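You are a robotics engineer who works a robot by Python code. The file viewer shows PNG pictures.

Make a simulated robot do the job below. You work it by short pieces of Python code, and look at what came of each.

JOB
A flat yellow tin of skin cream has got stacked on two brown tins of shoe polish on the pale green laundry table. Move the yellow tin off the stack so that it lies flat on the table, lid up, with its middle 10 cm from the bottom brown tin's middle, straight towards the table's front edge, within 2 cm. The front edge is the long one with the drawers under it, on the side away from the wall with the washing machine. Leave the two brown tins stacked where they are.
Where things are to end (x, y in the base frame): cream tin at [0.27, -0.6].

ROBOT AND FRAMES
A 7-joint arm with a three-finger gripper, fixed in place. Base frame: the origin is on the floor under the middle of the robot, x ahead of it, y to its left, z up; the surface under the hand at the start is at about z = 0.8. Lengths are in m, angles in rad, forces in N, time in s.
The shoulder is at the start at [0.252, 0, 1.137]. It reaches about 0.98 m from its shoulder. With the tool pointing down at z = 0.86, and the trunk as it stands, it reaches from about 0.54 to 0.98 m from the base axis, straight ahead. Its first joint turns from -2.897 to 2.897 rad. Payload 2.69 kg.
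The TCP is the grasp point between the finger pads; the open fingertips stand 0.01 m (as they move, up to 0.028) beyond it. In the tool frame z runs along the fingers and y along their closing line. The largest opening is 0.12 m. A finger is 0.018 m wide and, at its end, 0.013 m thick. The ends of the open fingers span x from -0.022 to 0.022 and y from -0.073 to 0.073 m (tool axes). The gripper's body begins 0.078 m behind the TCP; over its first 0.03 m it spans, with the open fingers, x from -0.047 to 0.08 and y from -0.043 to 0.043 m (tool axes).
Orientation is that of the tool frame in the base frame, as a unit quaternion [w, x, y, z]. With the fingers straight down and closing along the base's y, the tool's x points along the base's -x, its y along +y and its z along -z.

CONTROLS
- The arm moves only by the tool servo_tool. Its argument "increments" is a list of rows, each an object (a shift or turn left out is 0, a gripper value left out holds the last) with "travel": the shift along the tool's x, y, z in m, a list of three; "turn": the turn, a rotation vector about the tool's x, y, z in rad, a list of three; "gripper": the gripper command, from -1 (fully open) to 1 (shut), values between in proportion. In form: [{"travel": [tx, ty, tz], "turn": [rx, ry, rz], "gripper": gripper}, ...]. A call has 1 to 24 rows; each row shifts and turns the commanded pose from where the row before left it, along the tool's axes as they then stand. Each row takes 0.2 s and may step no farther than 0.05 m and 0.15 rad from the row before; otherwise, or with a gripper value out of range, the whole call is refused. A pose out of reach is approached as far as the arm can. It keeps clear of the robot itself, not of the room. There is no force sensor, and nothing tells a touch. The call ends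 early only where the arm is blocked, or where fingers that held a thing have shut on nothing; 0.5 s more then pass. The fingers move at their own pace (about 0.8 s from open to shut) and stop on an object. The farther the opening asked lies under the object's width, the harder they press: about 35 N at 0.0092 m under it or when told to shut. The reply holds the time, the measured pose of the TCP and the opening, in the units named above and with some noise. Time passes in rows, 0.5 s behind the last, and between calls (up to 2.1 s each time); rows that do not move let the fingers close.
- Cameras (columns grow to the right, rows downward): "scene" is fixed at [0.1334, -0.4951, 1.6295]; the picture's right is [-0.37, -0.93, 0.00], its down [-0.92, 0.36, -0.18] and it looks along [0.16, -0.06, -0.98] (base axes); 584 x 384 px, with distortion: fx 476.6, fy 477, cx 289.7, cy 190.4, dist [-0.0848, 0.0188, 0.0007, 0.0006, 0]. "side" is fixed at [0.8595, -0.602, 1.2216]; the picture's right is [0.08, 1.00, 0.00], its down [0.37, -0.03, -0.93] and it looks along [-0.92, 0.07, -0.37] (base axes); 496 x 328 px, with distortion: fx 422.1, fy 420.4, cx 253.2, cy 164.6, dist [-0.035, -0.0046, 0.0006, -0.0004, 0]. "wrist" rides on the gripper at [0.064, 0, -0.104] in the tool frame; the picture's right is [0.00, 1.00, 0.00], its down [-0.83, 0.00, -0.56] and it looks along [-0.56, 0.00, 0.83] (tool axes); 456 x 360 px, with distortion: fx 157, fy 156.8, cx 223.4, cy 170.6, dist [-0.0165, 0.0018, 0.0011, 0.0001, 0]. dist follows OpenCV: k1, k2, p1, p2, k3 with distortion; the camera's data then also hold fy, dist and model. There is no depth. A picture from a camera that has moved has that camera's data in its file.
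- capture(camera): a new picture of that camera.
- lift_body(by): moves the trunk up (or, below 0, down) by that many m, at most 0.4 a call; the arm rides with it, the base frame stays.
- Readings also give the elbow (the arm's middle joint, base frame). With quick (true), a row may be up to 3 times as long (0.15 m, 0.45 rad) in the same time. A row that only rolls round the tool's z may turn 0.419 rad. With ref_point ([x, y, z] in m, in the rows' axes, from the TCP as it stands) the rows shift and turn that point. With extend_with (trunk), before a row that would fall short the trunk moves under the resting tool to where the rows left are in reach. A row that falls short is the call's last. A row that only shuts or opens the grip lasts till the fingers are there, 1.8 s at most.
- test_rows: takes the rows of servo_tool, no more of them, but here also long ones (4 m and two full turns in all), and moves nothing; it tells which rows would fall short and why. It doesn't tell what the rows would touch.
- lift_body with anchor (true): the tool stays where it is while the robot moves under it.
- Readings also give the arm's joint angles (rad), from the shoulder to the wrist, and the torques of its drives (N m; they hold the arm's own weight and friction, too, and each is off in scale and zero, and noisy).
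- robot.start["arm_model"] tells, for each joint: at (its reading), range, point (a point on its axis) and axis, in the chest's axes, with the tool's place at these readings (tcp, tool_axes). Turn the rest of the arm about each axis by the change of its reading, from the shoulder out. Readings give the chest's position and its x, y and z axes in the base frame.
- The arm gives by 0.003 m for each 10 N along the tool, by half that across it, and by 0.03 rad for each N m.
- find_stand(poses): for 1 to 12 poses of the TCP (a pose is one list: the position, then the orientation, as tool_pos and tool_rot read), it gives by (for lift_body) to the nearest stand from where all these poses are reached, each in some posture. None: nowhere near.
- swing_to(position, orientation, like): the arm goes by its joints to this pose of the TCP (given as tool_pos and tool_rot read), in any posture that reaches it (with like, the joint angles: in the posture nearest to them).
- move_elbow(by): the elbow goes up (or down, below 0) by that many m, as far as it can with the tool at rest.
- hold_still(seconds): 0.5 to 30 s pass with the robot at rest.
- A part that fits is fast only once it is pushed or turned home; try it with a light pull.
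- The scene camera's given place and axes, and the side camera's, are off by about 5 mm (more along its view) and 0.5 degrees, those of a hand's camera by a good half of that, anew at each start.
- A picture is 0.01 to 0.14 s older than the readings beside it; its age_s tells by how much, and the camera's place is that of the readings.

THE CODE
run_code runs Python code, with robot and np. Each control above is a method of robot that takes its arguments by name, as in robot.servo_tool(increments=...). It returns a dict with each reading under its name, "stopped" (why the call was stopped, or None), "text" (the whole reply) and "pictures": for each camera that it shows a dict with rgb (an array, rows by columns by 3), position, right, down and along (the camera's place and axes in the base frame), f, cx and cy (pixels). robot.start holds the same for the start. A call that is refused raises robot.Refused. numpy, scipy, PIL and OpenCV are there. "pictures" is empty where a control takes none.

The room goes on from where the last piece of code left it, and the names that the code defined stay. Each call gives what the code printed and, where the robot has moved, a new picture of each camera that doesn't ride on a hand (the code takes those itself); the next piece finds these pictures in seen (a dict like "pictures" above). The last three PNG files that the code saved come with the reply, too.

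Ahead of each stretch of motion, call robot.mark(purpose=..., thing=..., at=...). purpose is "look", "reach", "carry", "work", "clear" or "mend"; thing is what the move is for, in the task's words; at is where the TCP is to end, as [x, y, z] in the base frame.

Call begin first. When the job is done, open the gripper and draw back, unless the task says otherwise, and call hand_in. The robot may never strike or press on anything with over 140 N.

Request:
begin()

```text
The code runs in /workdir/runs/start0.
time: 0.0
tool_pos: [0.3175, -0.414, 1.0537]
tool_rot: [0.001, 0.0, 1.0, 0.0]
opening: 0.1195
joint angles: [1.293, 0.272, -0.143, 2.066, 0.052, 0.805, -1.466]
joint torques: [0.04, -15.25, -1.4, -7.42, 0.05, 0.08, -0.04]
elbow: [0.2871, -0.1376, 1.5048]
trunk travel left (down, up): [-0.433, 0.152]
chest position: [0.253, -0.0006, 1.1369]
chest axes: [[1.0, 0.0, -0.0005], [0.0, 1.0, 0.0005], [0.0005, -0.0005, 1.0]]
at 0 s; pictures: scene, side
```

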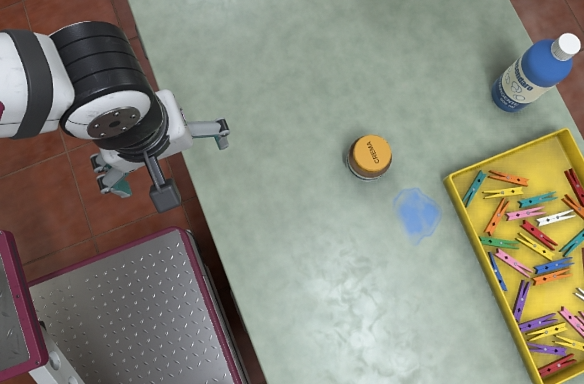

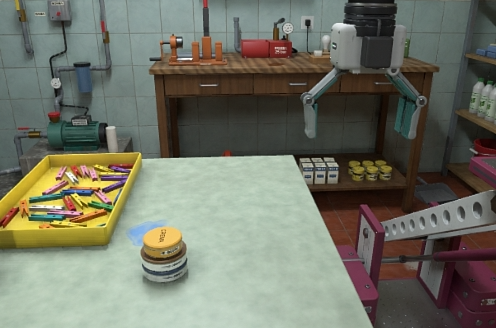

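```python
from PIL import Image
import cv2
print({k:v for k,v in robot.start.items() if k not in('pictures',)})
P=robot.start['pictures']
for k,v in P.items(): print(k,{a:b for a,b in v.items() if a!='rgb'})
def crop(p,box,s,name):
    im=Image.fromarray(p['rgb']).crop(box); im=im.resize((im.width*s,im.height*s),Image.BICUBIC); im.save(name)
crop(P['scene'],(330,120,410,200),10,'a.png')
crop(P['side'],(125,215,205,295),10,'b.png')
w=robot.capture(camera='wrist')
print({a:b for a,b in w['pictures']['wrist'].items() if a!='rgb'})
Image.fromarray(w['pictures']['wrist']['rgb']).resize((912,720),Image.BICUBIC).save('c.png')
```

```text
{'stopped': None, 'text': 'time: 0.0\ntool_pos: [0.3175, -0.414, 1.0537]\ntool_rot: [0.001, 0.0, 1.0, 0.0]\nopening: 0.1195\njoint angles: [1.293, 0.272, -0.143, 2.066, 0.052, 0.805, -1.466]\njoint torques: [0.04, -15.25, -1.4, -7.42, 0.05, 0.08, -0.04]\nelbow: [0.2871, -0.1376, 1.5048]\ntrunk travel left (down, up): [-0.433, 0.152]\nchest position: [0.253, -0.0006, 1.1369]\nchest axes: [[1.0, 0.0, -0.0005], [0.0, 1.0, 0.0005], [0.0005, -0.0005, 1.0]]', 'time': 0.0, 'tool_pos': [0.3175, -0.414, 1.0537], 'tool_rot': [0.001, 0.0, 1.0, 0.0], 'opening': 0.1195, 'joint angles': [1.293, 0.272, -0.143, 2.066, 0.052, 0.805, -1.466], 'joint torques': [0.04, -15.25, -1.4, -7.42, 0.05, 0.08, -0.04], 'elbow': [0.2871, -0.1376, 1.5048], 'trunk travel left (down, up)': [-0.433, 0.152], 'chest position': [0.253, -0.0006, 1.1369], 'chest axes': [[1.0, 0.0, -0.0005], [0.0, 1.0, 0.0005], [0.0005, -0.0005, 1.0]], 'arm_model': {'at': [1.29294, 0.27297, -0.14224, 2.06699, 0.05306, 0.80495, -1.46677], 'range': [[-2.86234, 2.86234], [-1.46608, 2.05949], [-2.56563, 2.56563], [0.03491, 2.56563], [-2.86234, 2.86234], [-2.00713, 2.00713], [-3.00197, 3.00197]], 'point':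 [[-0.0005, 0.0005, -0.1565], [-0.0006, 0.0006, 0.0014], [0.0081, -0.0298, 0.1147], [0.0331, -0.1377, 0.3688], [0.0462, -0.2438, 0.3195], [0.064, -0.4135, 0.1557], [0.064, -0.4135, 0.0857]], 'axis': [[0.0005, -0.0005, -1.0], [0.9617, 0.2742, 0.0003], [0.0735, -0.2588, 0.9631], [0.9894, 0.1401, -0.0378], [0.0751, -0.7173, -0.6928], [0.9946, 0.1037, 0.0004], [0.0005, -0.0005, -1.0]], 'slides': [False, False, False, False, False, False, False], 'tcp': [0.0641, -0.4136, -0.0797], 'tool_axes': [[-1.0, 0.0001, -0.0005], [0.0001, 1.0, -0.0005], [0.0005, -0.0005, -1.0]]}}
scene {'position': array([ 0.1334, -0.4951,  1.6295]), 'right': array([-0.3688, -0.9295,  0.    ]), 'down': array([-0.9151,  0.3631, -0.1752]), 'along': array([ 0.1628, -0.0646, -0.9845]), 'f': 476.6, 'cx': 289.7, 'cy': 190.4, 'fy': 477.0, 'dist': array([-0.0848,  0.0188,  0.0007,  0.0006,  0.    ]), 'model': 'radial', 'age_s': 0.081}
wrist {'position': array([ 0.2526, -0.4154,  1.1578]), 'right': array([-0.0031,  1.    ,  0.0011]), 'down': array([0.8318, 0.0019, 0.5551]), 'along': array([ 0.5551,  0.0027, -0.8318]), 'f': 157.0, 'cx': 223.4, 'cy': 170.6, 'fy': 156.8, 'dist': array([-0.0165,  0.0018,  0.0011,  0.0001,  0.    ]), 'model': 'radial', 'age_s': 0.082}
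side {'position': array([ 0.8595, -0.602 ,  1.2216]), 'right': array([0.0773, 0.997 , 0.    ]), 'down': array([ 0.3733, -0.0289, -0.9273]), 'along': array([-0.9245,  0.0716, -0.3744]), 'f': 422.1, 'cx': 253.2, 'cy': 164.6, 'fy': 420.4, 'dist': array([-0.035 , -0.0046,  0.0006, -0.0004,  0.    ]), 'model': 'radial', 'age_s': 0.094}
{'position': array([ 0.2526, -0.4154,  1.1578]), 'right': array([-0.0031,  1.    ,  0.0011]), 'down': array([0.8318, 0.0019, 0.5551]), 'along': array([ 0.5551,  0.0027, -0.8318]), 'f': 157.0, 'cx': 223.4, 'cy': 170.6, 'fy': 156.8, 'dist': array([-0.0165,  0.0018,  0.0011,  0.0001,  0.    ]), 'model': 'radial', 'age_s': 0.082}
at 0 s; pictures: a.png, b.png, c.png
```

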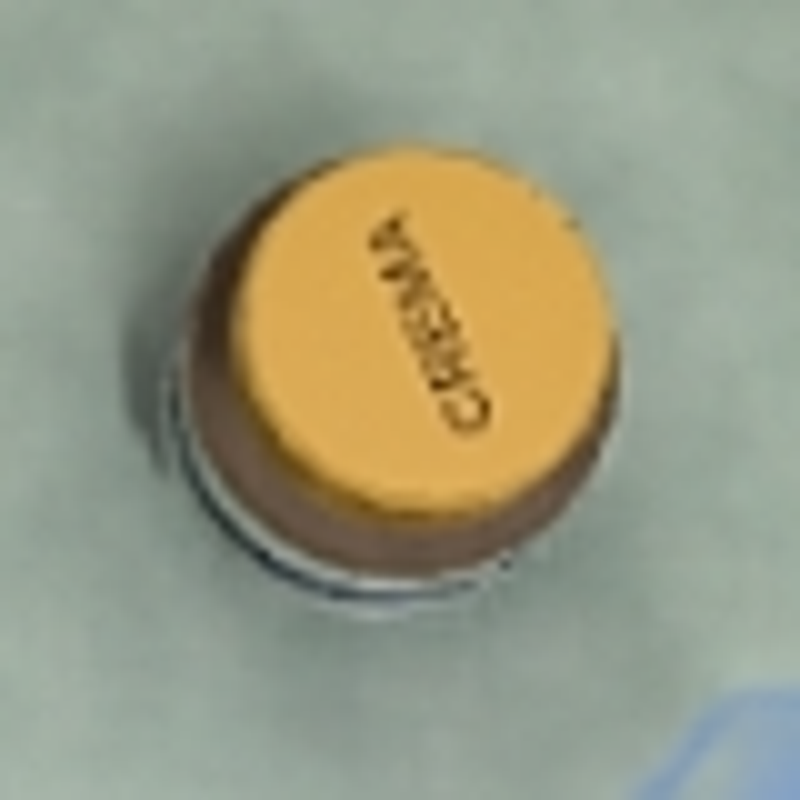

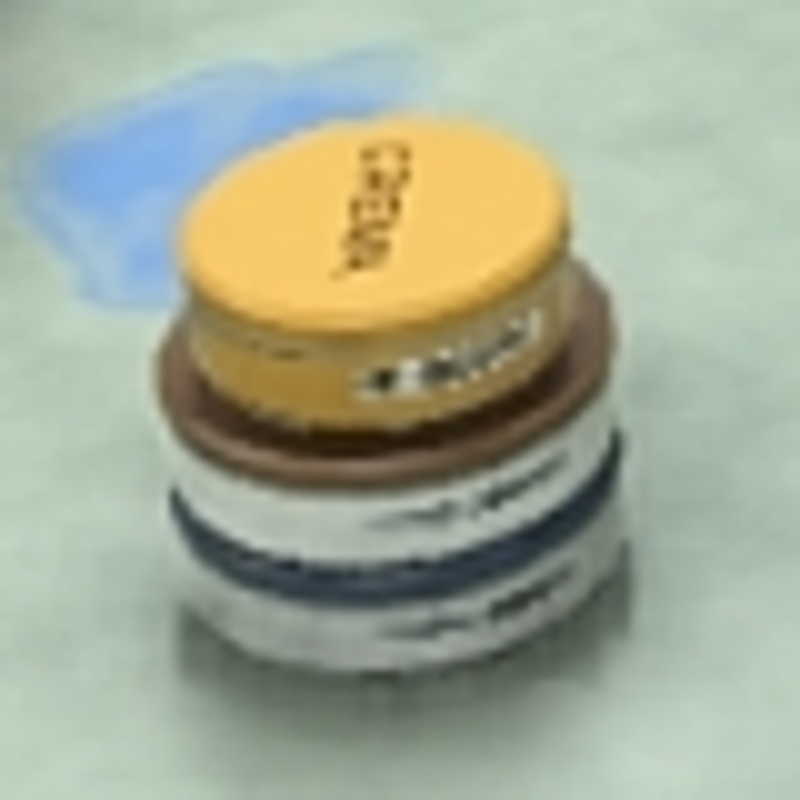

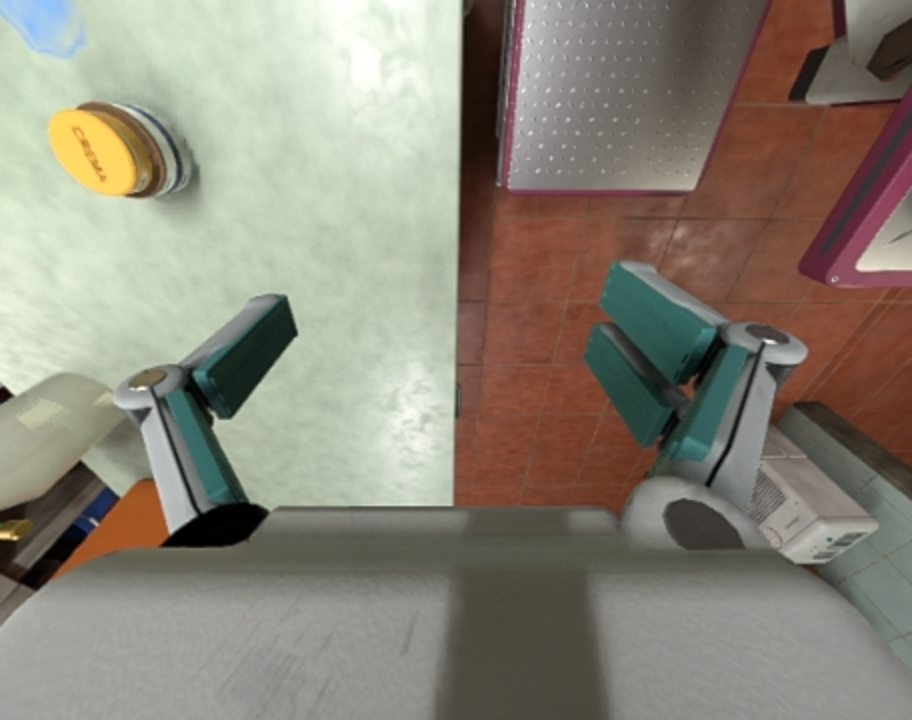

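```python
def K(p): return np.array([[p['f'],0,p['cx']],[0,p['fy'],p['cy']],[0,0,1.]])
def Rm(p): return np.array([p['right'],p['down'],p['along']])
def ray(p,uv):
    n=cv2.undistortPoints(np.array(uv,float).reshape(-1,1,2),K(p),np.array(p['dist'])).reshape(-1,2)
    d=np.c_[n,np.ones(len(n))]@Rm(p); return d/np.linalg.norm(d,axis=1)[:,None]
def proj(p,X):
    X=np.array(X,float).reshape(-1,3); c=(X-p['position'])@Rm(p).T
    return cv2.projectPoints(c,np.zeros(3),np.zeros(3),K(p),np.array(p['dist']))[0].reshape(-1,2)
def onz(p,uv,z):
    d=ray(p,uv); return p['position']+d*((z-p['position'][2])/d[:,2])[:,None]
def tri(l):
    A=np.zeros((3,3));b=np.zeros(3)
    for p,uv in l:
        d=ray(p,uv)[0];M=np.eye(3)-np.outer(d,d);A+=M;b+=M@p['position']
    X=np.linalg.solve(A,b);return X,[np.round(proj(p,X)[0]-uv,1) for p,uv in l]
W0=w['pictures']['wrist'];S=P['scene'];D=P['side']
sc=(330+42.7-.5,120+32.7-.5); sd=(125+37.5-.5,215+22.0-.5); wr=(93/2-.5,152/2-.5)
print(tri([(S,sc),(D,sd)]));print(tri([(S,sc),(D,sd),(W0,wr)]));print(tri([(S,sc),(W0,wr)]));print(tri([(D,sd),(W0,wr)]))
for z in (.8,.86):
    print(z,onz(S,[(353.5,152.5),(391,152.5),(372,134),(372,170.5)],z))
    print(onz(D,[(142.5,239),(181.5,235),(161,226),(160,248)],z))
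print('edge',onz(S,[(128,0),(200,200),(267,383)],.8),onz(D,[(293,156),(372,327)],.8),onz(W0,[(231,5),(227,250)],.8))
print(onz(D,[(163,282)],.8))
crop(W0,(15,35,115,115),9,'c.png')
```

```text
(array([ 0.2697575 , -0.69964474,  0.86238122]), [array([ 1.5, -0.7]), array([1.7, 0.3])])
(array([ 0.26658475, -0.70070188,  0.86315912]), [array([3. , 0.7]), array([ 1.2, -1.1]), array([3.8, 2.8])])
(array([ 0.26454411, -0.69241668,  0.87656207]), [array([0.3, 1.6]), array([0.3, 1.8])])
(array([ 0.26310359, -0.70462435,  0.86056367]), [array([-0.8, -0.8]), array([1.6, 0.3])])
0.8 [[ 0.29254636 -0.68157017  0.8       ]
 [ 0.26771013 -0.74463315  0.8       ]
 [ 0.31201902 -0.72644564  0.8       ]
 [ 0.2499133  -0.69941724  0.8       ]]
[[ 0.17224377 -0.7551514   0.8       ]
 [ 0.16331263 -0.68383823  0.8       ]
 [ 0.12652774 -0.72667077  0.8       ]
 [ 0.20510387 -0.71882817  0.8       ]]
0.86 [[ 0.28103487 -0.66808227  0.86      ]
 [ 0.25799511 -0.72658374  0.86      ]
 [ 0.29909902 -0.70971178  0.86      ]
 [ 0.24148558 -0.68463841  0.86      ]]
[[ 0.27005064 -0.73335566  0.86      ]
 [ 0.26239052 -0.67219142  0.86      ]
 [ 0.23084068 -0.70892825  0.86      ]
 [ 0.29823425 -0.70220177  0.86      ]]
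edge [[ 0.73810807 -0.39506604  0.8       ]
 [ 0.31305514 -0.39582431  0.8       ]
 [-0.01875636 -0.3938539   0.8       ]] [[-0.23756749 -0.4048006   0.8       ]
 [ 0.42540193 -0.40516656  0.8       ]] [[ 0.16709789 -0.40291968  0.8       ]
 [ 0.88836982 -0.39807053  0.8       ]]
[[ 0.30354229 -0.70192666  0.8       ]]
at 0 s; pictures: c.png
```

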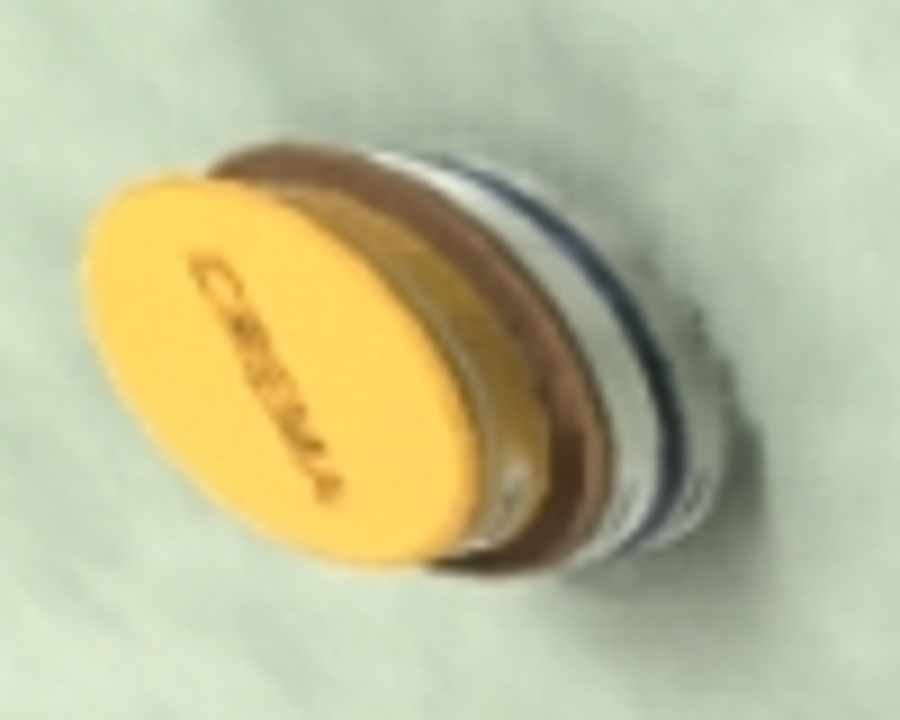

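```python
from scipy.spatial.transform import Rotation as Ro
def RR(q): return Ro.from_quat([q[1],q[2],q[3],q[0]]).as_matrix()
R0=np.diag([-1.,1,-1])
def gcmd(o): return float(1-2*o/0.12)
def rows_path(pts,g=None):
    rows=[]
    for i in range(1,len(pts)):
        r={'travel':(R0.T@(pts[i]-pts[i-1])).tolist()}
        if g is not None: r['gripper']=float(g[i])
        rows.append(r)
    return rows
def bez(c,n):
    c=np.array(c,float);t=np.linspace(0,1,400)[:,None];from math import comb
    k=len(c)-1;B=sum(comb(k,i)*t**i*(1-t)**(k-i)*c[i] for i in range(k+1))
    s=np.r_[0,np.cumsum(np.linalg.norm(np.diff(B,axis=0),axis=1))];u=np.linspace(0,1,n+1);u=(3*u**2-2*u**3)*s[-1]
    return np.c_[[np.interp(u,s,B[:,j]) for j in range(3)]].T
p0=np.array(robot.start['tool_pos']);p1=np.array([0.268,-0.70,0.925])
pts=bez([p0,[0.268,-0.70,1.02],p1],12)
rows=rows_path(pts,np.linspace(-1,gcmd(0.085),13))
t=robot.test_rows(increments=rows);print(t['text'])
print(max(np.linalg.norm(r['travel']) for r in rows))
```

```text
every row is in reach
0.04185667155341561
at 0 s; pictures: scene, side
```

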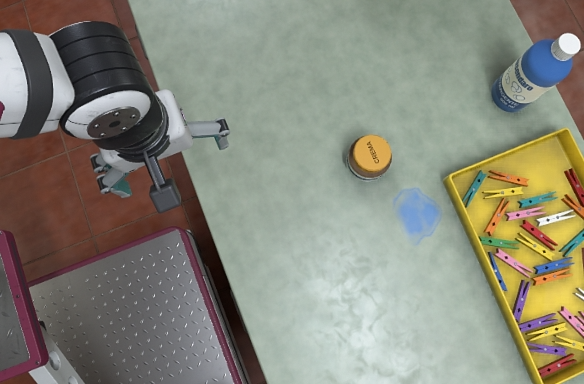

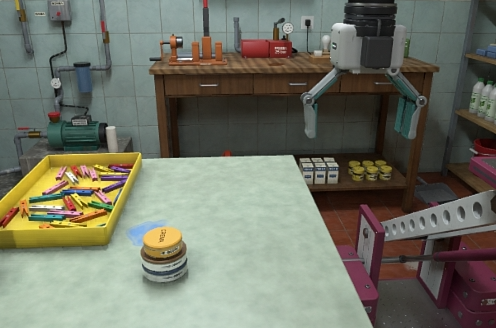

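```python
robot.mark(purpose='reach',thing='yellow tin of skin cream',at=p1.tolist())
r=robot.servo_tool(increments=rows);print(r['text']);r1=r
W1=robot.capture(camera='wrist')['pictures']['wrist'];D1=robot.capture(camera='side')['pictures']['side']
print({a:b for a,b in W1.items() if a!='rgb'})
crop(W1,(120,40,330,250),5,'a.png');crop(D1,(90,130,230,300),6,'b.png')
```

```text
time: 2.9
tool_pos: [0.2674, -0.7032, 0.9252]
tool_rot: [0.002, 0.0, 1.0, 0.0]
opening: 0.0852
joint angles: [1.503, 1.119, -0.119, 0.888, 0.119, 1.138, -1.604]
joint torques: [0.0, -31.03, -2.02, -8.53, 0.06, -0.03, -0.01]
elbow: [0.2729, -0.3684, 1.2735]
joints allow a turn about the tool's z of: [4.887, -1.571]
trunk travel left (down, up): [-0.433, 0.152]
chest position: [0.252, -0.0019, 1.1339]
chest axes: [[1.0, -0.0001, -0.0005], [0.0001, 1.0, 0.0013], [0.0005, -0.0013, 1.0]]
{'position': array([ 0.203 , -0.7029,  1.0295]), 'right': array([-5.2e-03,  1.0e+00, -9.0e-04]), 'down': array([0.8309, 0.0048, 0.5565]), 'along': array([ 0.5565,  0.0022, -0.8309]), 'f': 157.0, 'cx': 223.4, 'cy': 170.6, 'fy': 156.8, 'dist': array([-0.0165,  0.0018,  0.0011,  0.0001,  0.    ]), 'model': 'radial', 'age_s': 0.094}
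at 3 s; pictures: scene, side, a.png, b.png
```

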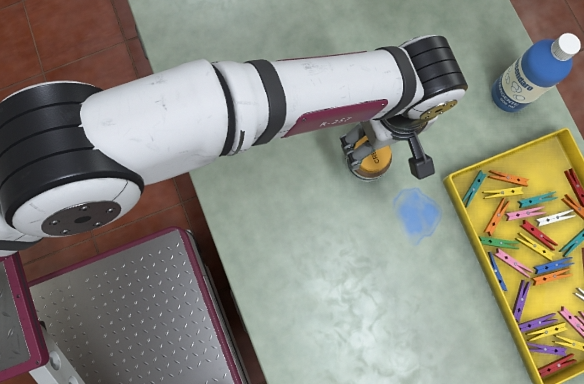

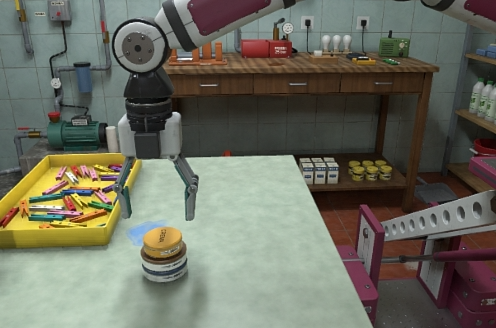

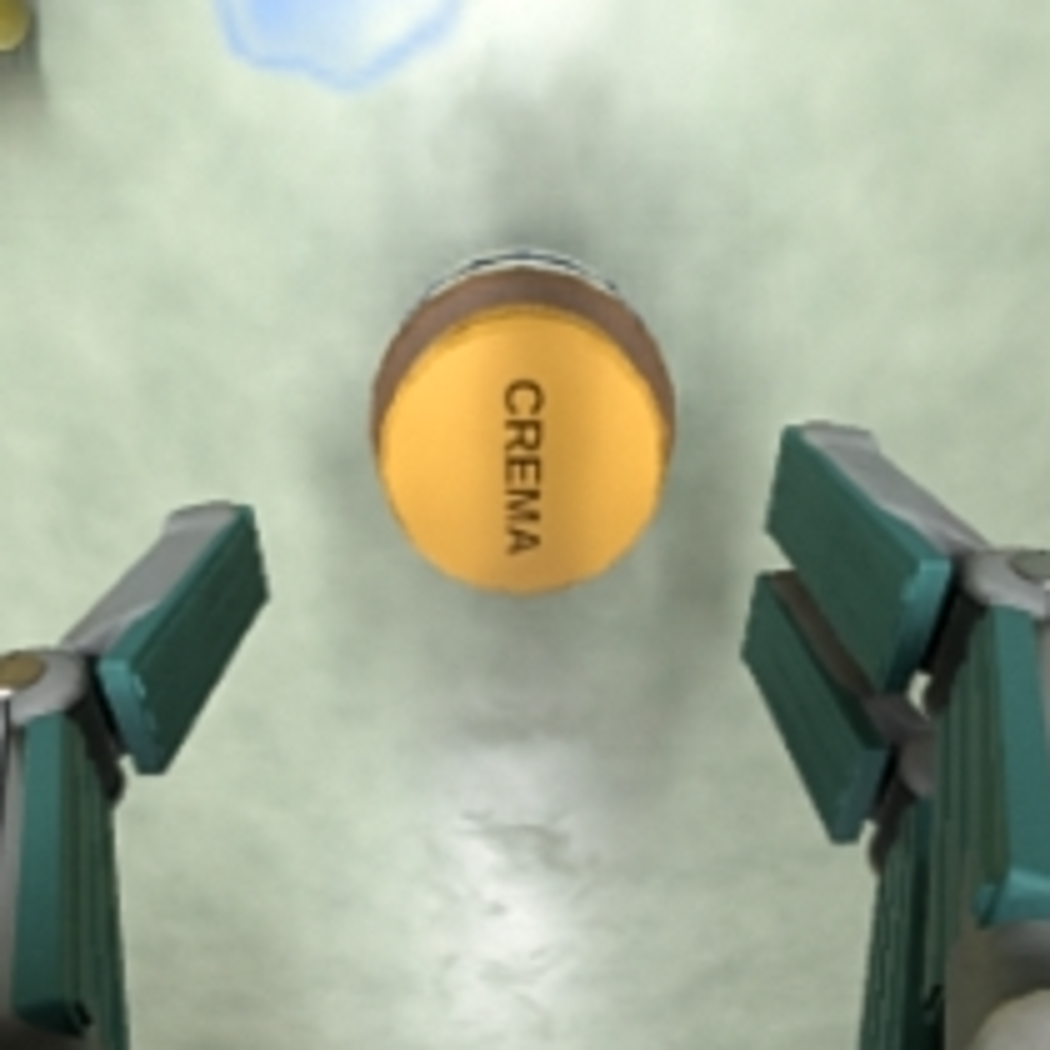

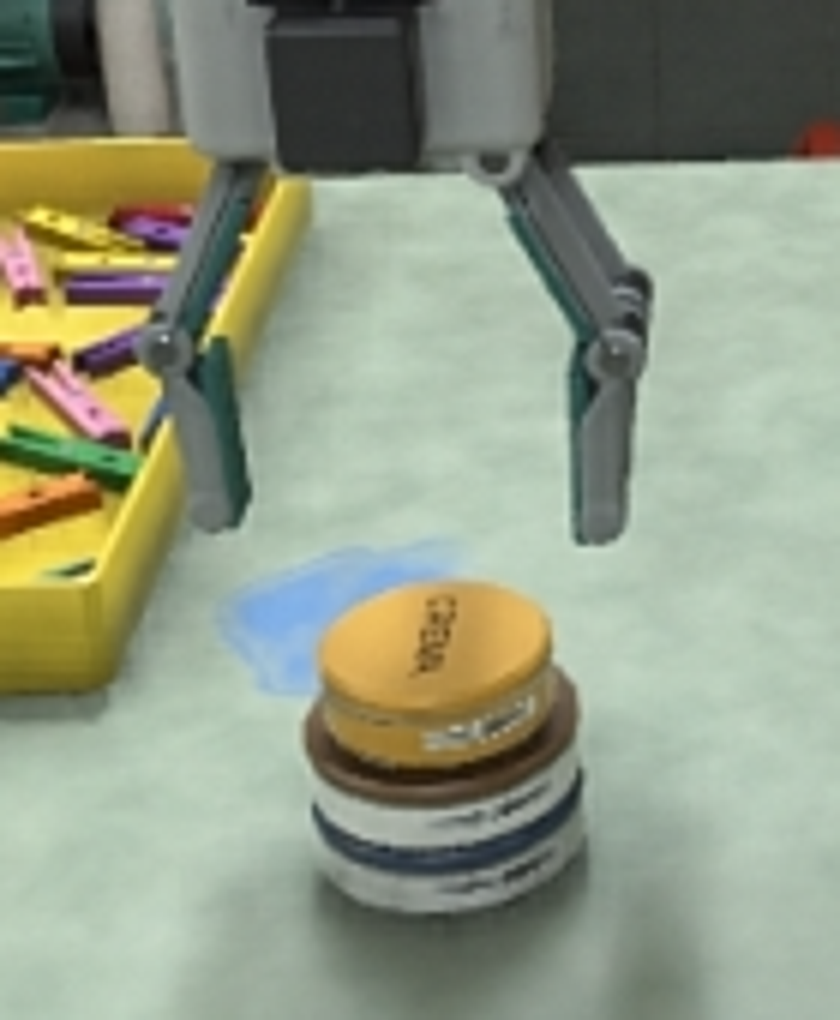

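```python
from scipy.optimize import least_squares
T=np.array(r1['tool_pos'])
cw=lambda u,v:(120+u/5-.5,40+v/5-.5); cs=lambda u,v:(90+u/6-.5,130+v/6-.5)
def ony(p,uv,y,ax=1):
    d=ray(p,uv)[0];return p['position']+d*(y-p['position'][ax])/d[ax]
for uv,s in [((250,505),-1),((268,597),-1),((785,427),1),((766,527),1),((757,575),1),((742,657),1)]:
    print(np.round(ony(W1,cw(*uv),T[1]+s*.0426)-T,4))
print('side L',ony(D1,cs(235,529),T[0]+.009,0)-T,'R',ony(D1,cs(577,544),T[0]+.022,0)-T)
lid=[cw(*a) for a in [(381,460),(400,525),(450,575),(525,595),(600,572),(648,520),(665,460),(645,390),(590,335),(525,318),(460,335),(402,392)]]
def circ(X):
    A=np.c_[2*X[:,:2],np.ones(len(X))];s=np.linalg.lstsq(A,(X[:,:2]**2).sum(1),rcond=None)[0];return np.round([s[0],s[1],np.sqrt(s[2]+s[0]**2+s[1]**2)],4)
for z in (.855,.86,.865,.87): print(z,circ(onz(W1,lid,z)))
br=[cw(*a) for a in [(371,420),(385,355),(430,298),(525,267),(615,295),(660,355),(675,420)]]
for z in (.84,.845): print('brown',z,circ(onz(W1,br,z)))
c0=lambda u,v:(15+u/9-.5,35+v/9-.5)
lid0=[c0(*a) for a in [(82,270),(110,195),(180,176),(270,200),(380,275),(450,380),(478,480),(450,545),(370,566),(270,530),(170,450),(105,360)]]
for z in (.855,.86,.865,.87): print('W0',z,circ(onz(W0,lid0,z)))
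cd=lambda u,v:(125+u/10-.5,215+v/10-.5)
lidD=[cd(*a) for a in [(180,245),(215,180),(300,130),(400,114),(500,132),(560,180),(560,235),(480,295),(350,322),(230,305)]]
for z in (.855,.86,.865,.87): print('D',z,circ(onz(D,lidD,z)))
for xc in (.264,.27):
  for n,uv,rad in [('top',(360,322),.029),('ybot',(375,435),.029),('btop',(385,470),.035),('mid',(385,570),.036),('bot',(400,675),.036)]:
    print(xc,n,np.round(ony(D,cd(*uv),xc+rad,0),4))
```

```text
[-0.0146 -0.0426 -0.013 ]
[ 0.0023 -0.0426 -0.0129]
[-0.0257  0.0426 -0.0193]
[-0.0084  0.0426 -0.0192]
[ 0.0007  0.0426 -0.019 ]
[ 0.0179  0.0426 -0.0185]
side L [ 0.009      -0.04593762 -0.02217492] R [ 0.022       0.04215482 -0.02292014]
0.855 [ 0.2683 -0.7019  0.0327]
0.86 [ 0.2664 -0.7019  0.0318]
0.865 [ 0.2646 -0.7019  0.0308]
0.87 [ 0.2627 -0.702   0.0299]
brown 0.84 [ 0.2641 -0.7019  0.0369]
brown 0.845 [ 0.2625 -0.7019  0.0359]
W0 0.855 [ 0.265  -0.7134  0.0319]
W0 0.86 [ 0.2648 -0.7085  0.0314]
W0 0.865 [ 0.2646 -0.7036  0.0308]
W0 0.87 [ 0.2644 -0.6986  0.0303]
D 0.855 [ 0.2549 -0.7049  0.0317]
D 0.86 [ 0.2632 -0.7035  0.0313]
D 0.865 [ 0.2714 -0.7021  0.0308]
D 0.87 [ 0.2796 -0.7007  0.0304]
0.264 top [ 0.293  -0.7022  0.859 ]
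0.264 ybot [ 0.293  -0.7016  0.838 ]
0.264 btop [ 0.299  -0.6995  0.8355]
0.264 mid [ 0.3    -0.7009  0.8175]
0.264 bot [ 0.3    -0.7002  0.7972]
0.27 top [ 0.299  -0.7011  0.8628]
0.27 ybot [ 0.299  -0.7005  0.8421]
0.27 btop [ 0.305  -0.6985  0.8397]
0.27 mid [ 0.306  -0.6998  0.8218]
0.27 bot [ 0.306  -0.6992  0.8017]
at 3 s; pictures: none, as the robot has not moved
```

```python
p2=np.array([0.2695,-0.7004,0.8725])
robot.mark(purpose='reach',thing='yellow tin of skin cream',at=p2.tolist())
r2=robot.servo_tool(increments=rows_path(bez([T,[p2[0],p2[1],0.90],p2],5)));print(r2['text'])
W2=robot.capture(camera='wrist')['pictures']['wrist'];D2=robot.capture(camera='side')['pictures']['side']
crop(W2,(120,40,330,250),5,'a.png');crop(D2,(110,190,220,300),9,'b.png')
```

```text
time: 4.9
tool_pos: [0.269, -0.6986, 0.8747]
tool_rot: [0.002, 0.0, 1.0, -0.001]
opening: 0.0852
joint angles: [1.501, 1.175, -0.112, 0.927, 0.12, 1.044, -1.604]
joint torques: [0.16, -30.18, -2.25, -8.12, 0.03, 0.11, -0.02]
elbow: [0.2746, -0.3761, 1.2513]
joints allow a turn about the tool's z of: [4.887, -1.571]
trunk travel left (down, up): [-0.433, 0.152]
chest position: [0.2519, -0.0019, 1.1339]
chest axes: [[1.0, 0.0, -0.0004], [0.0, 1.0, 0.0012], [0.0004, -0.0012, 1.0]]
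at 5 s; pictures: scene, side, a.png, b.png
```

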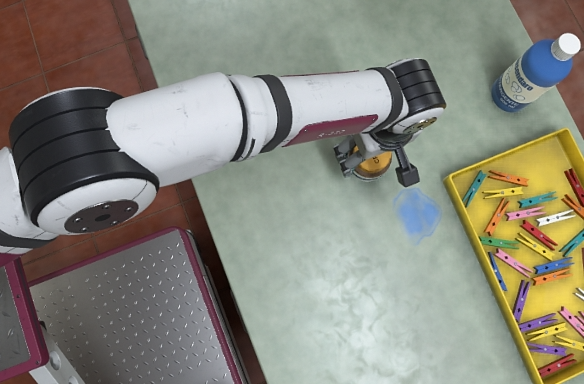

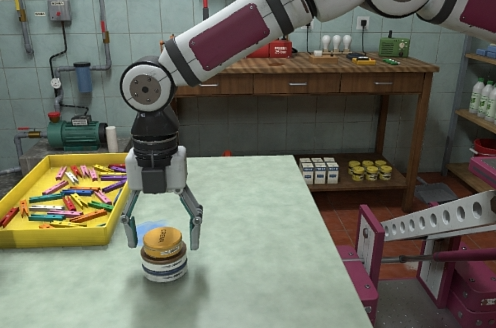

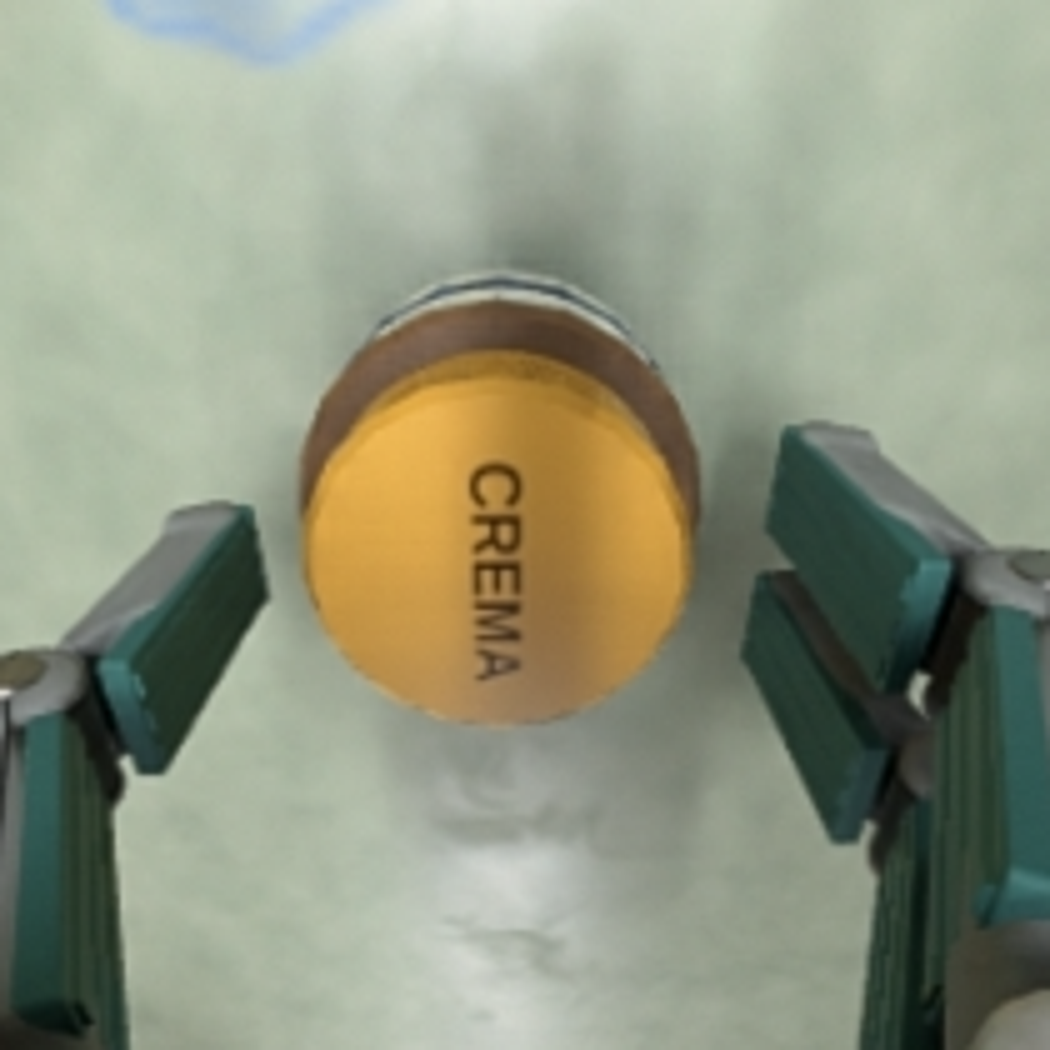

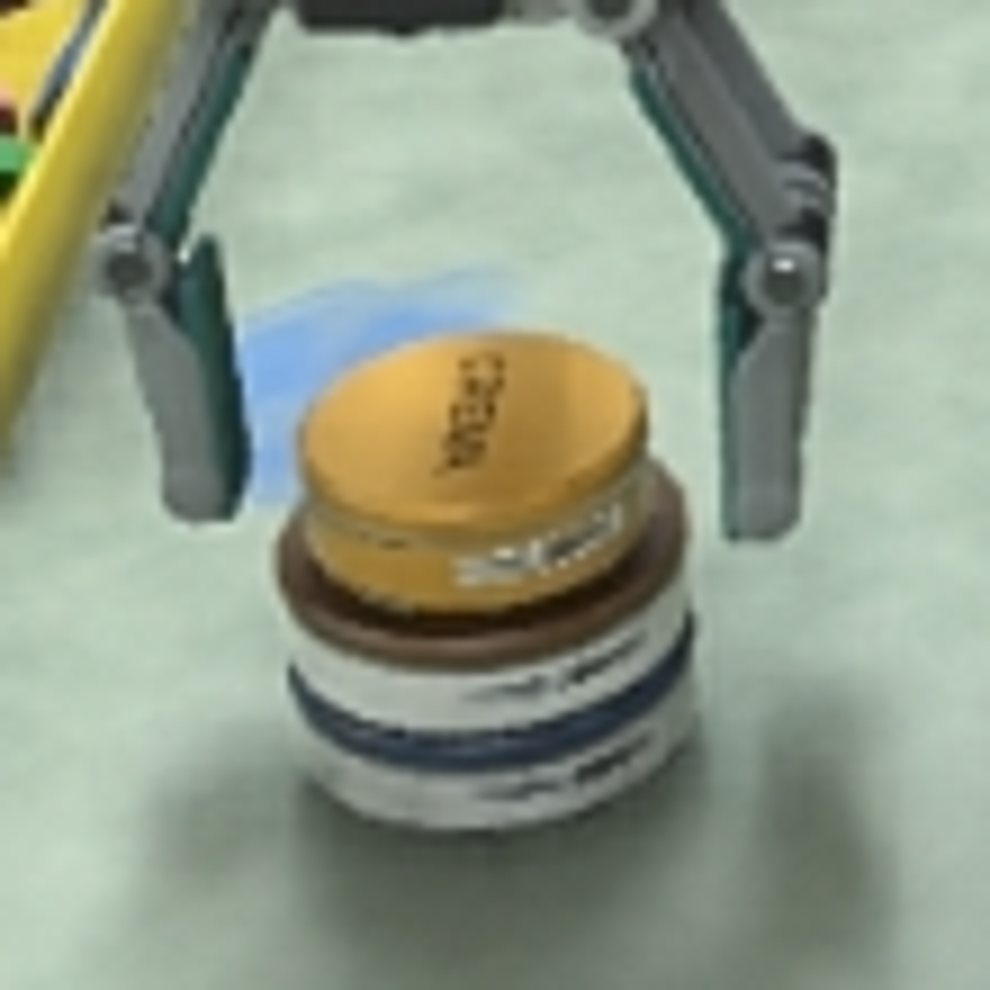

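```python
T2=np.array(r2['tool_pos']);print(W2['position'])
c2=lambda u,v:(110+u/9-.5,190+v/9-.5)
print('side L',ony(D2,c2(235,521),T2[0]+.009,0),'R',ony(D2,c2(725,542),T2[0]+.022,0))
lid2=[cw(*a) for a in [(305,565),(325,635),(390,698),(500,726),(605,700),(670,635),(692,565),(665,475),(600,410),(500,380),(400,408),(330,480)]]
for z in (.855,.86,.865,.87): print(z,circ(onz(W2,lid2,z)),circ(onz(W1,lid,z)))
print(tri([(W1,cw(524,379)),(W2,cw(496,461)),(W0,c0(200,255))]),tri([(W1,cw(524,552)),(W2,cw(498,677)),(W0,c0(335,503))]))
print(robot.capture(camera='side').get('tool_pos'))
```

```text
[ 0.2051 -0.6982  0.9785]
side L [ 0.278      -0.74387775  0.84989225] R [ 0.291      -0.65728228  0.84993623]
0.855 [ 0.2714 -0.7019  0.034 ] [ 0.2683 -0.7019  0.0327]
0.86 [ 0.2687 -0.7018  0.0326] [ 0.2664 -0.7019  0.0318]
0.865 [ 0.2661 -0.7016  0.0313] [ 0.2646 -0.7019  0.0308]
0.87 [ 0.2634 -0.7015  0.0299] [ 0.2627 -0.702   0.0299]
(array([ 0.24456529, -0.70189225,  0.86964922]), [array([0. , 0.8]), array([-0.4,  0.1]), array([-0. , -0.6])]) (array([ 0.28316948, -0.7017971 ,  0.86882213]), [array([-0.2,  0.6]), array([-0.1,  0.1]), array([ 0.1, -0.5])])
None
at 5 s; pictures: none, as the robot has not moved
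```

```python
robot.mark(purpose='reach',thing='yellow tin of skin cream',at=[0.269,-0.700,0.8745])
r3=robot.servo_tool(increments=[{'travel':[0,-0.0012,0],'gripper':gcmd(0.07)},{'gripper':gcmd(0.052)}]);print(r3['text'])
W3=robot.capture(camera='wrist')['pictures']['wrist'];D3=robot.capture(camera='side')['pictures']['side']
crop(W3,(120,40,330,250),5,'a.png');crop(D3,(110,190,220,300),9,'b.png')
```

```text
time: 5.6
tool_pos: [0.2688, -0.6996, 0.8745]
tool_rot: [0.001, 0.0, 1.0, 0.0]
opening: 0.0617
joint angles: [1.499, 1.178, -0.112, 0.916, 0.12, 1.051, -1.604]
joint torques: [-0.12, -30.0, -1.8, -8.58, 0.05, 0.19, 0.0]
elbow: [0.2743, -0.3744, 1.2517]
joints allow a turn about the tool's z of: [4.887, -1.571]
trunk travel left (down, up): [-0.433, 0.152]
chest position: [0.252, -0.0019, 1.1339]
chest axes: [[1.0, 0.0, -0.0004], [0.0, 1.0, 0.0013], [0.0004, -0.0013, 1.0]]
at 6 s; pictures: scene, side, a.png, b.png
```

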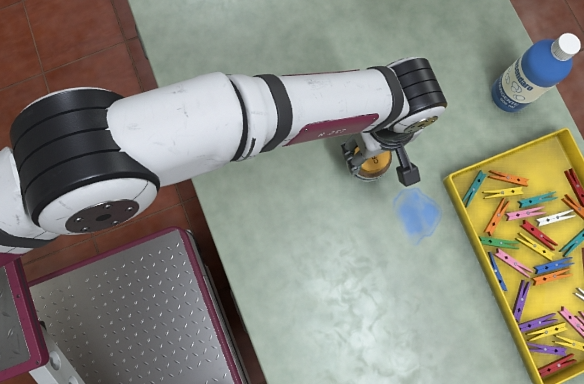

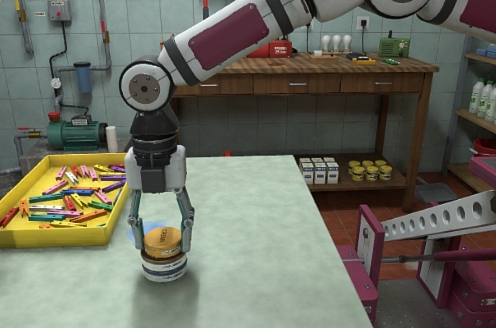

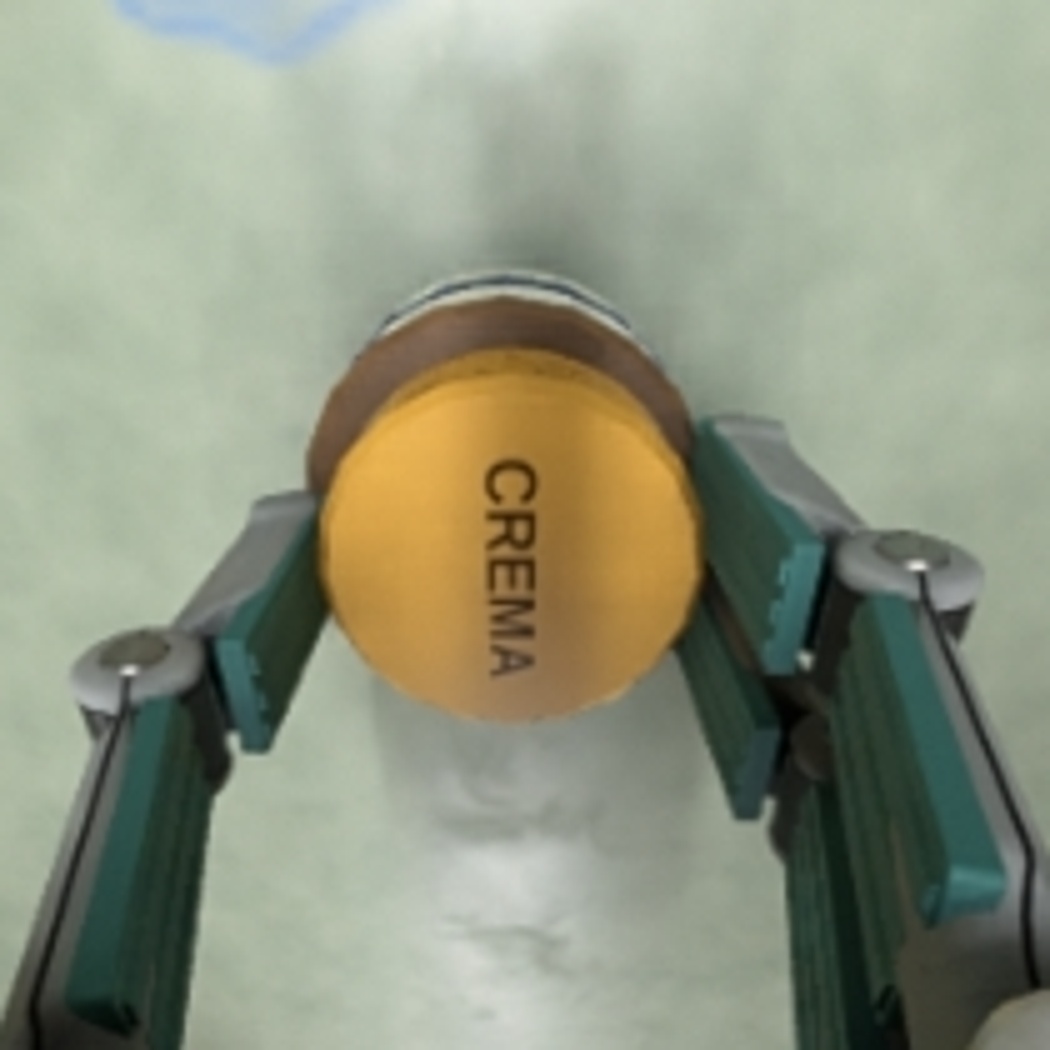

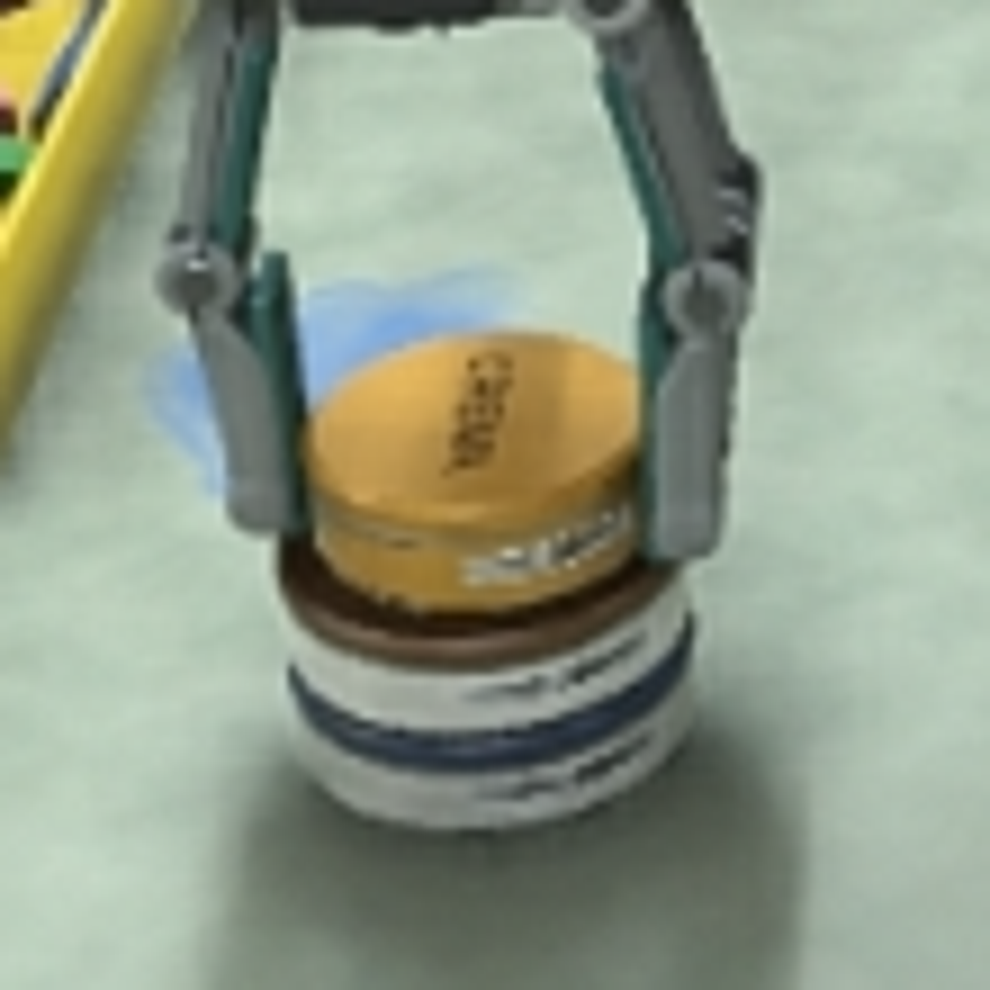

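```python
T3=np.array(r3['tool_pos']);p4=np.array([0.2695,-0.600,T3[2]-0.0405])
pts=bez([T3,T3+[0,0,0.05],[p4[0],p4[1],0.92],[p4[0],p4[1],0.885],p4],12);print(np.round(pts,4))
robot.mark(purpose='carry',thing='yellow tin of skin cream',at=p4.tolist())
r4=robot.servo_tool(increments=rows_path(pts));print(r4['text'])
W4=robot.capture(camera='wrist')['pictures']['wrist'];D4=robot.capture(camera='side')['pictures']['side']
crop(W4,(100,40,310,250),5,'a.png');crop(D4,(130,200,280,310),7,'b.png')
```

```text
[[ 0.2688 -0.6996  0.8745]
 [ 0.2688 -0.6994  0.8778]
 [ 0.2688 -0.697   0.8867]
 [ 0.2689 -0.6886  0.8976]
 [ 0.269  -0.6732  0.9056]
 [ 0.2691 -0.6537  0.9084]
 [ 0.2693 -0.6331  0.9049]
 [ 0.2694 -0.6154  0.894 ]
 [ 0.2695 -0.6048  0.8774]
 [ 0.2695 -0.601   0.8604]
 [ 0.2695 -0.6001  0.8465]
 [ 0.2695 -0.6     0.8373]
 [ 0.2695 -0.6     0.834 ]]
time: 8.5
tool_pos: [0.2704, -0.5997, 0.8353]
tool_rot: [0.002, 0.0, 1.0, 0.0]
opening: 0.0617
joint angles: [1.485, 0.997, -0.091, 1.464, 0.122, 0.684, -1.628]
joint torques: [0.17, -28.43, -1.43, -6.85, 0.08, -0.04, -0.12]
elbow: [0.2804, -0.3476, 1.3174]
joints allow a turn about the tool's z of: [5.236, -2.094]
trunk travel left (down, up): [-0.433, 0.152]
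chest position: [0.252, -0.0018, 1.1339]
chest axes: [[1.0, 0.0, -0.0005], [0.0, 1.0, 0.0011], [0.0005, -0.0011, 1.0]]
at 8 s; pictures: scene, side, a.png, b.png
```

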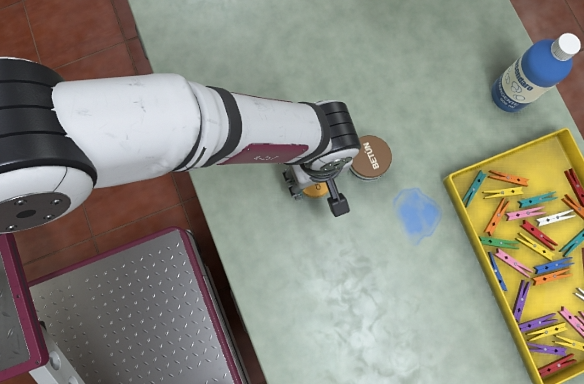

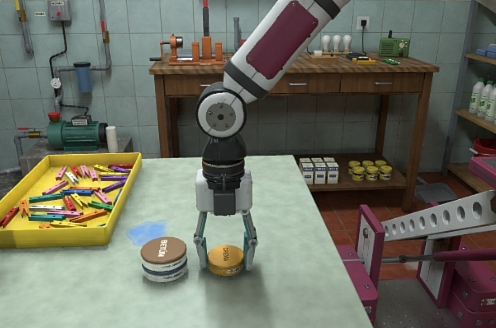

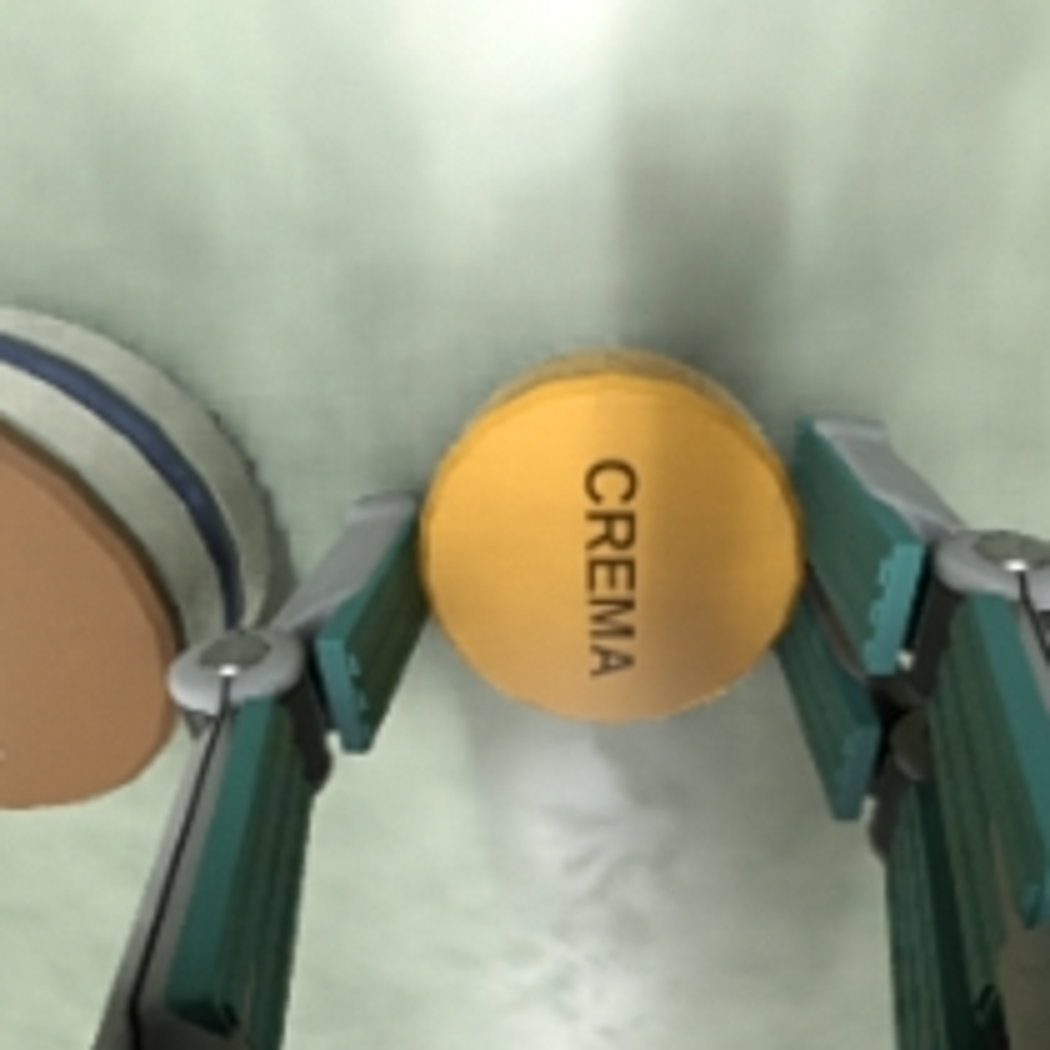

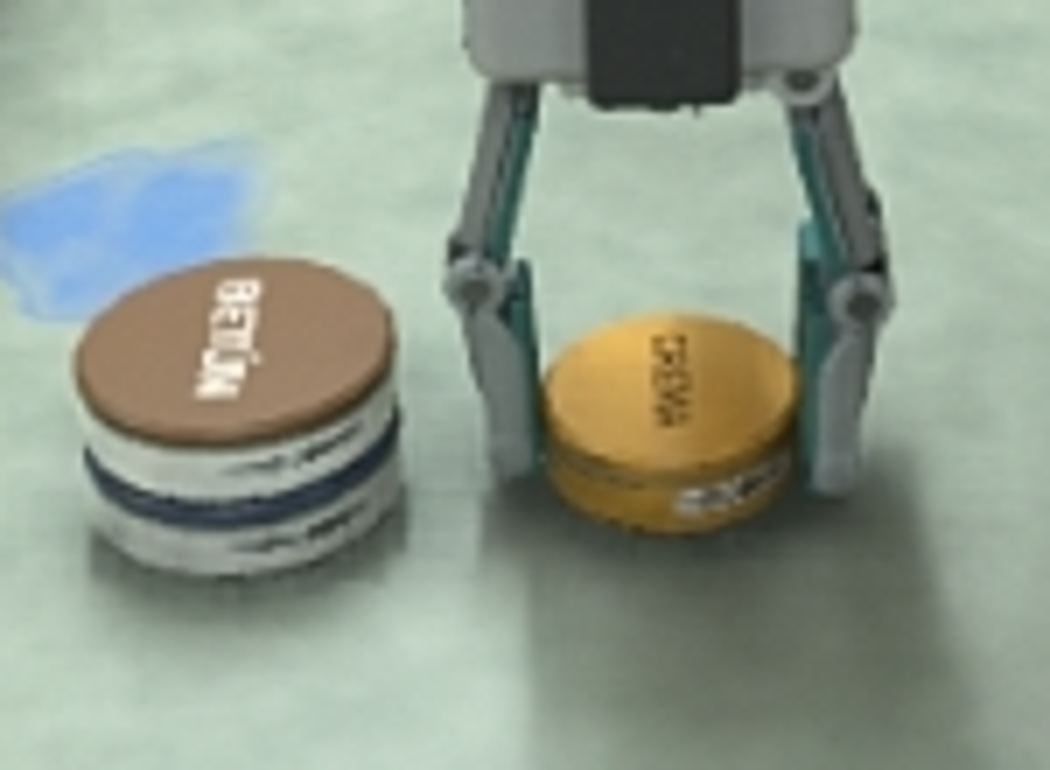

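```python
c4=lambda u,v:(130+u/7-.5,200+v/7-.5)
print('yellow bottom',ony(D4,c4(670,535),0.2715+.029,0),'brown bottom',ony(D4,c4(245,577),0.27+.036,0),'brown top',ony(D4,c4(236,345),0.2685,0))
print('stain',tri([(W1,cw(345,92)),(W2,cw(265,63)),(W0,(67/2-.5,59/2-.5))]))
c5=lambda u,v:(100+u/5-.5,40+v/5-.5)
bb=[c5(*a) for a in [(5,305),(80,325),(150,368),(205,415),(245,470),(270,540),(268,600)]]
for z in (.8,.805,.81): print(z,circ(onz(W4,bb,z)),np.round(onz(W4,bb,z)[-2],4))
crop(D4,(135,230,260,295),10,'b.png')
```

```text
yellow bottom [ 0.3005     -0.60354277  0.80399634] brown bottom [ 0.306      -0.6991444   0.80187332] brown top [ 0.2685     -0.7024963   0.83910295]
stain (array([ 0.19452636, -0.74469803,  0.80204833]), [array([-0.1,  0.1]), array([0.2, 0.4]), array([-0.1, -0.3])])
0.8 [ 0.2683 -0.7087  0.0397] [ 0.2717 -0.6691  0.8   ]
0.805 [ 0.266  -0.7048  0.0383] [ 0.2694 -0.6667  0.805 ]
0.81 [ 0.2638 -0.701   0.0369] [ 0.267  -0.6643  0.81  ]
at 8 s; pictures: b.png
```

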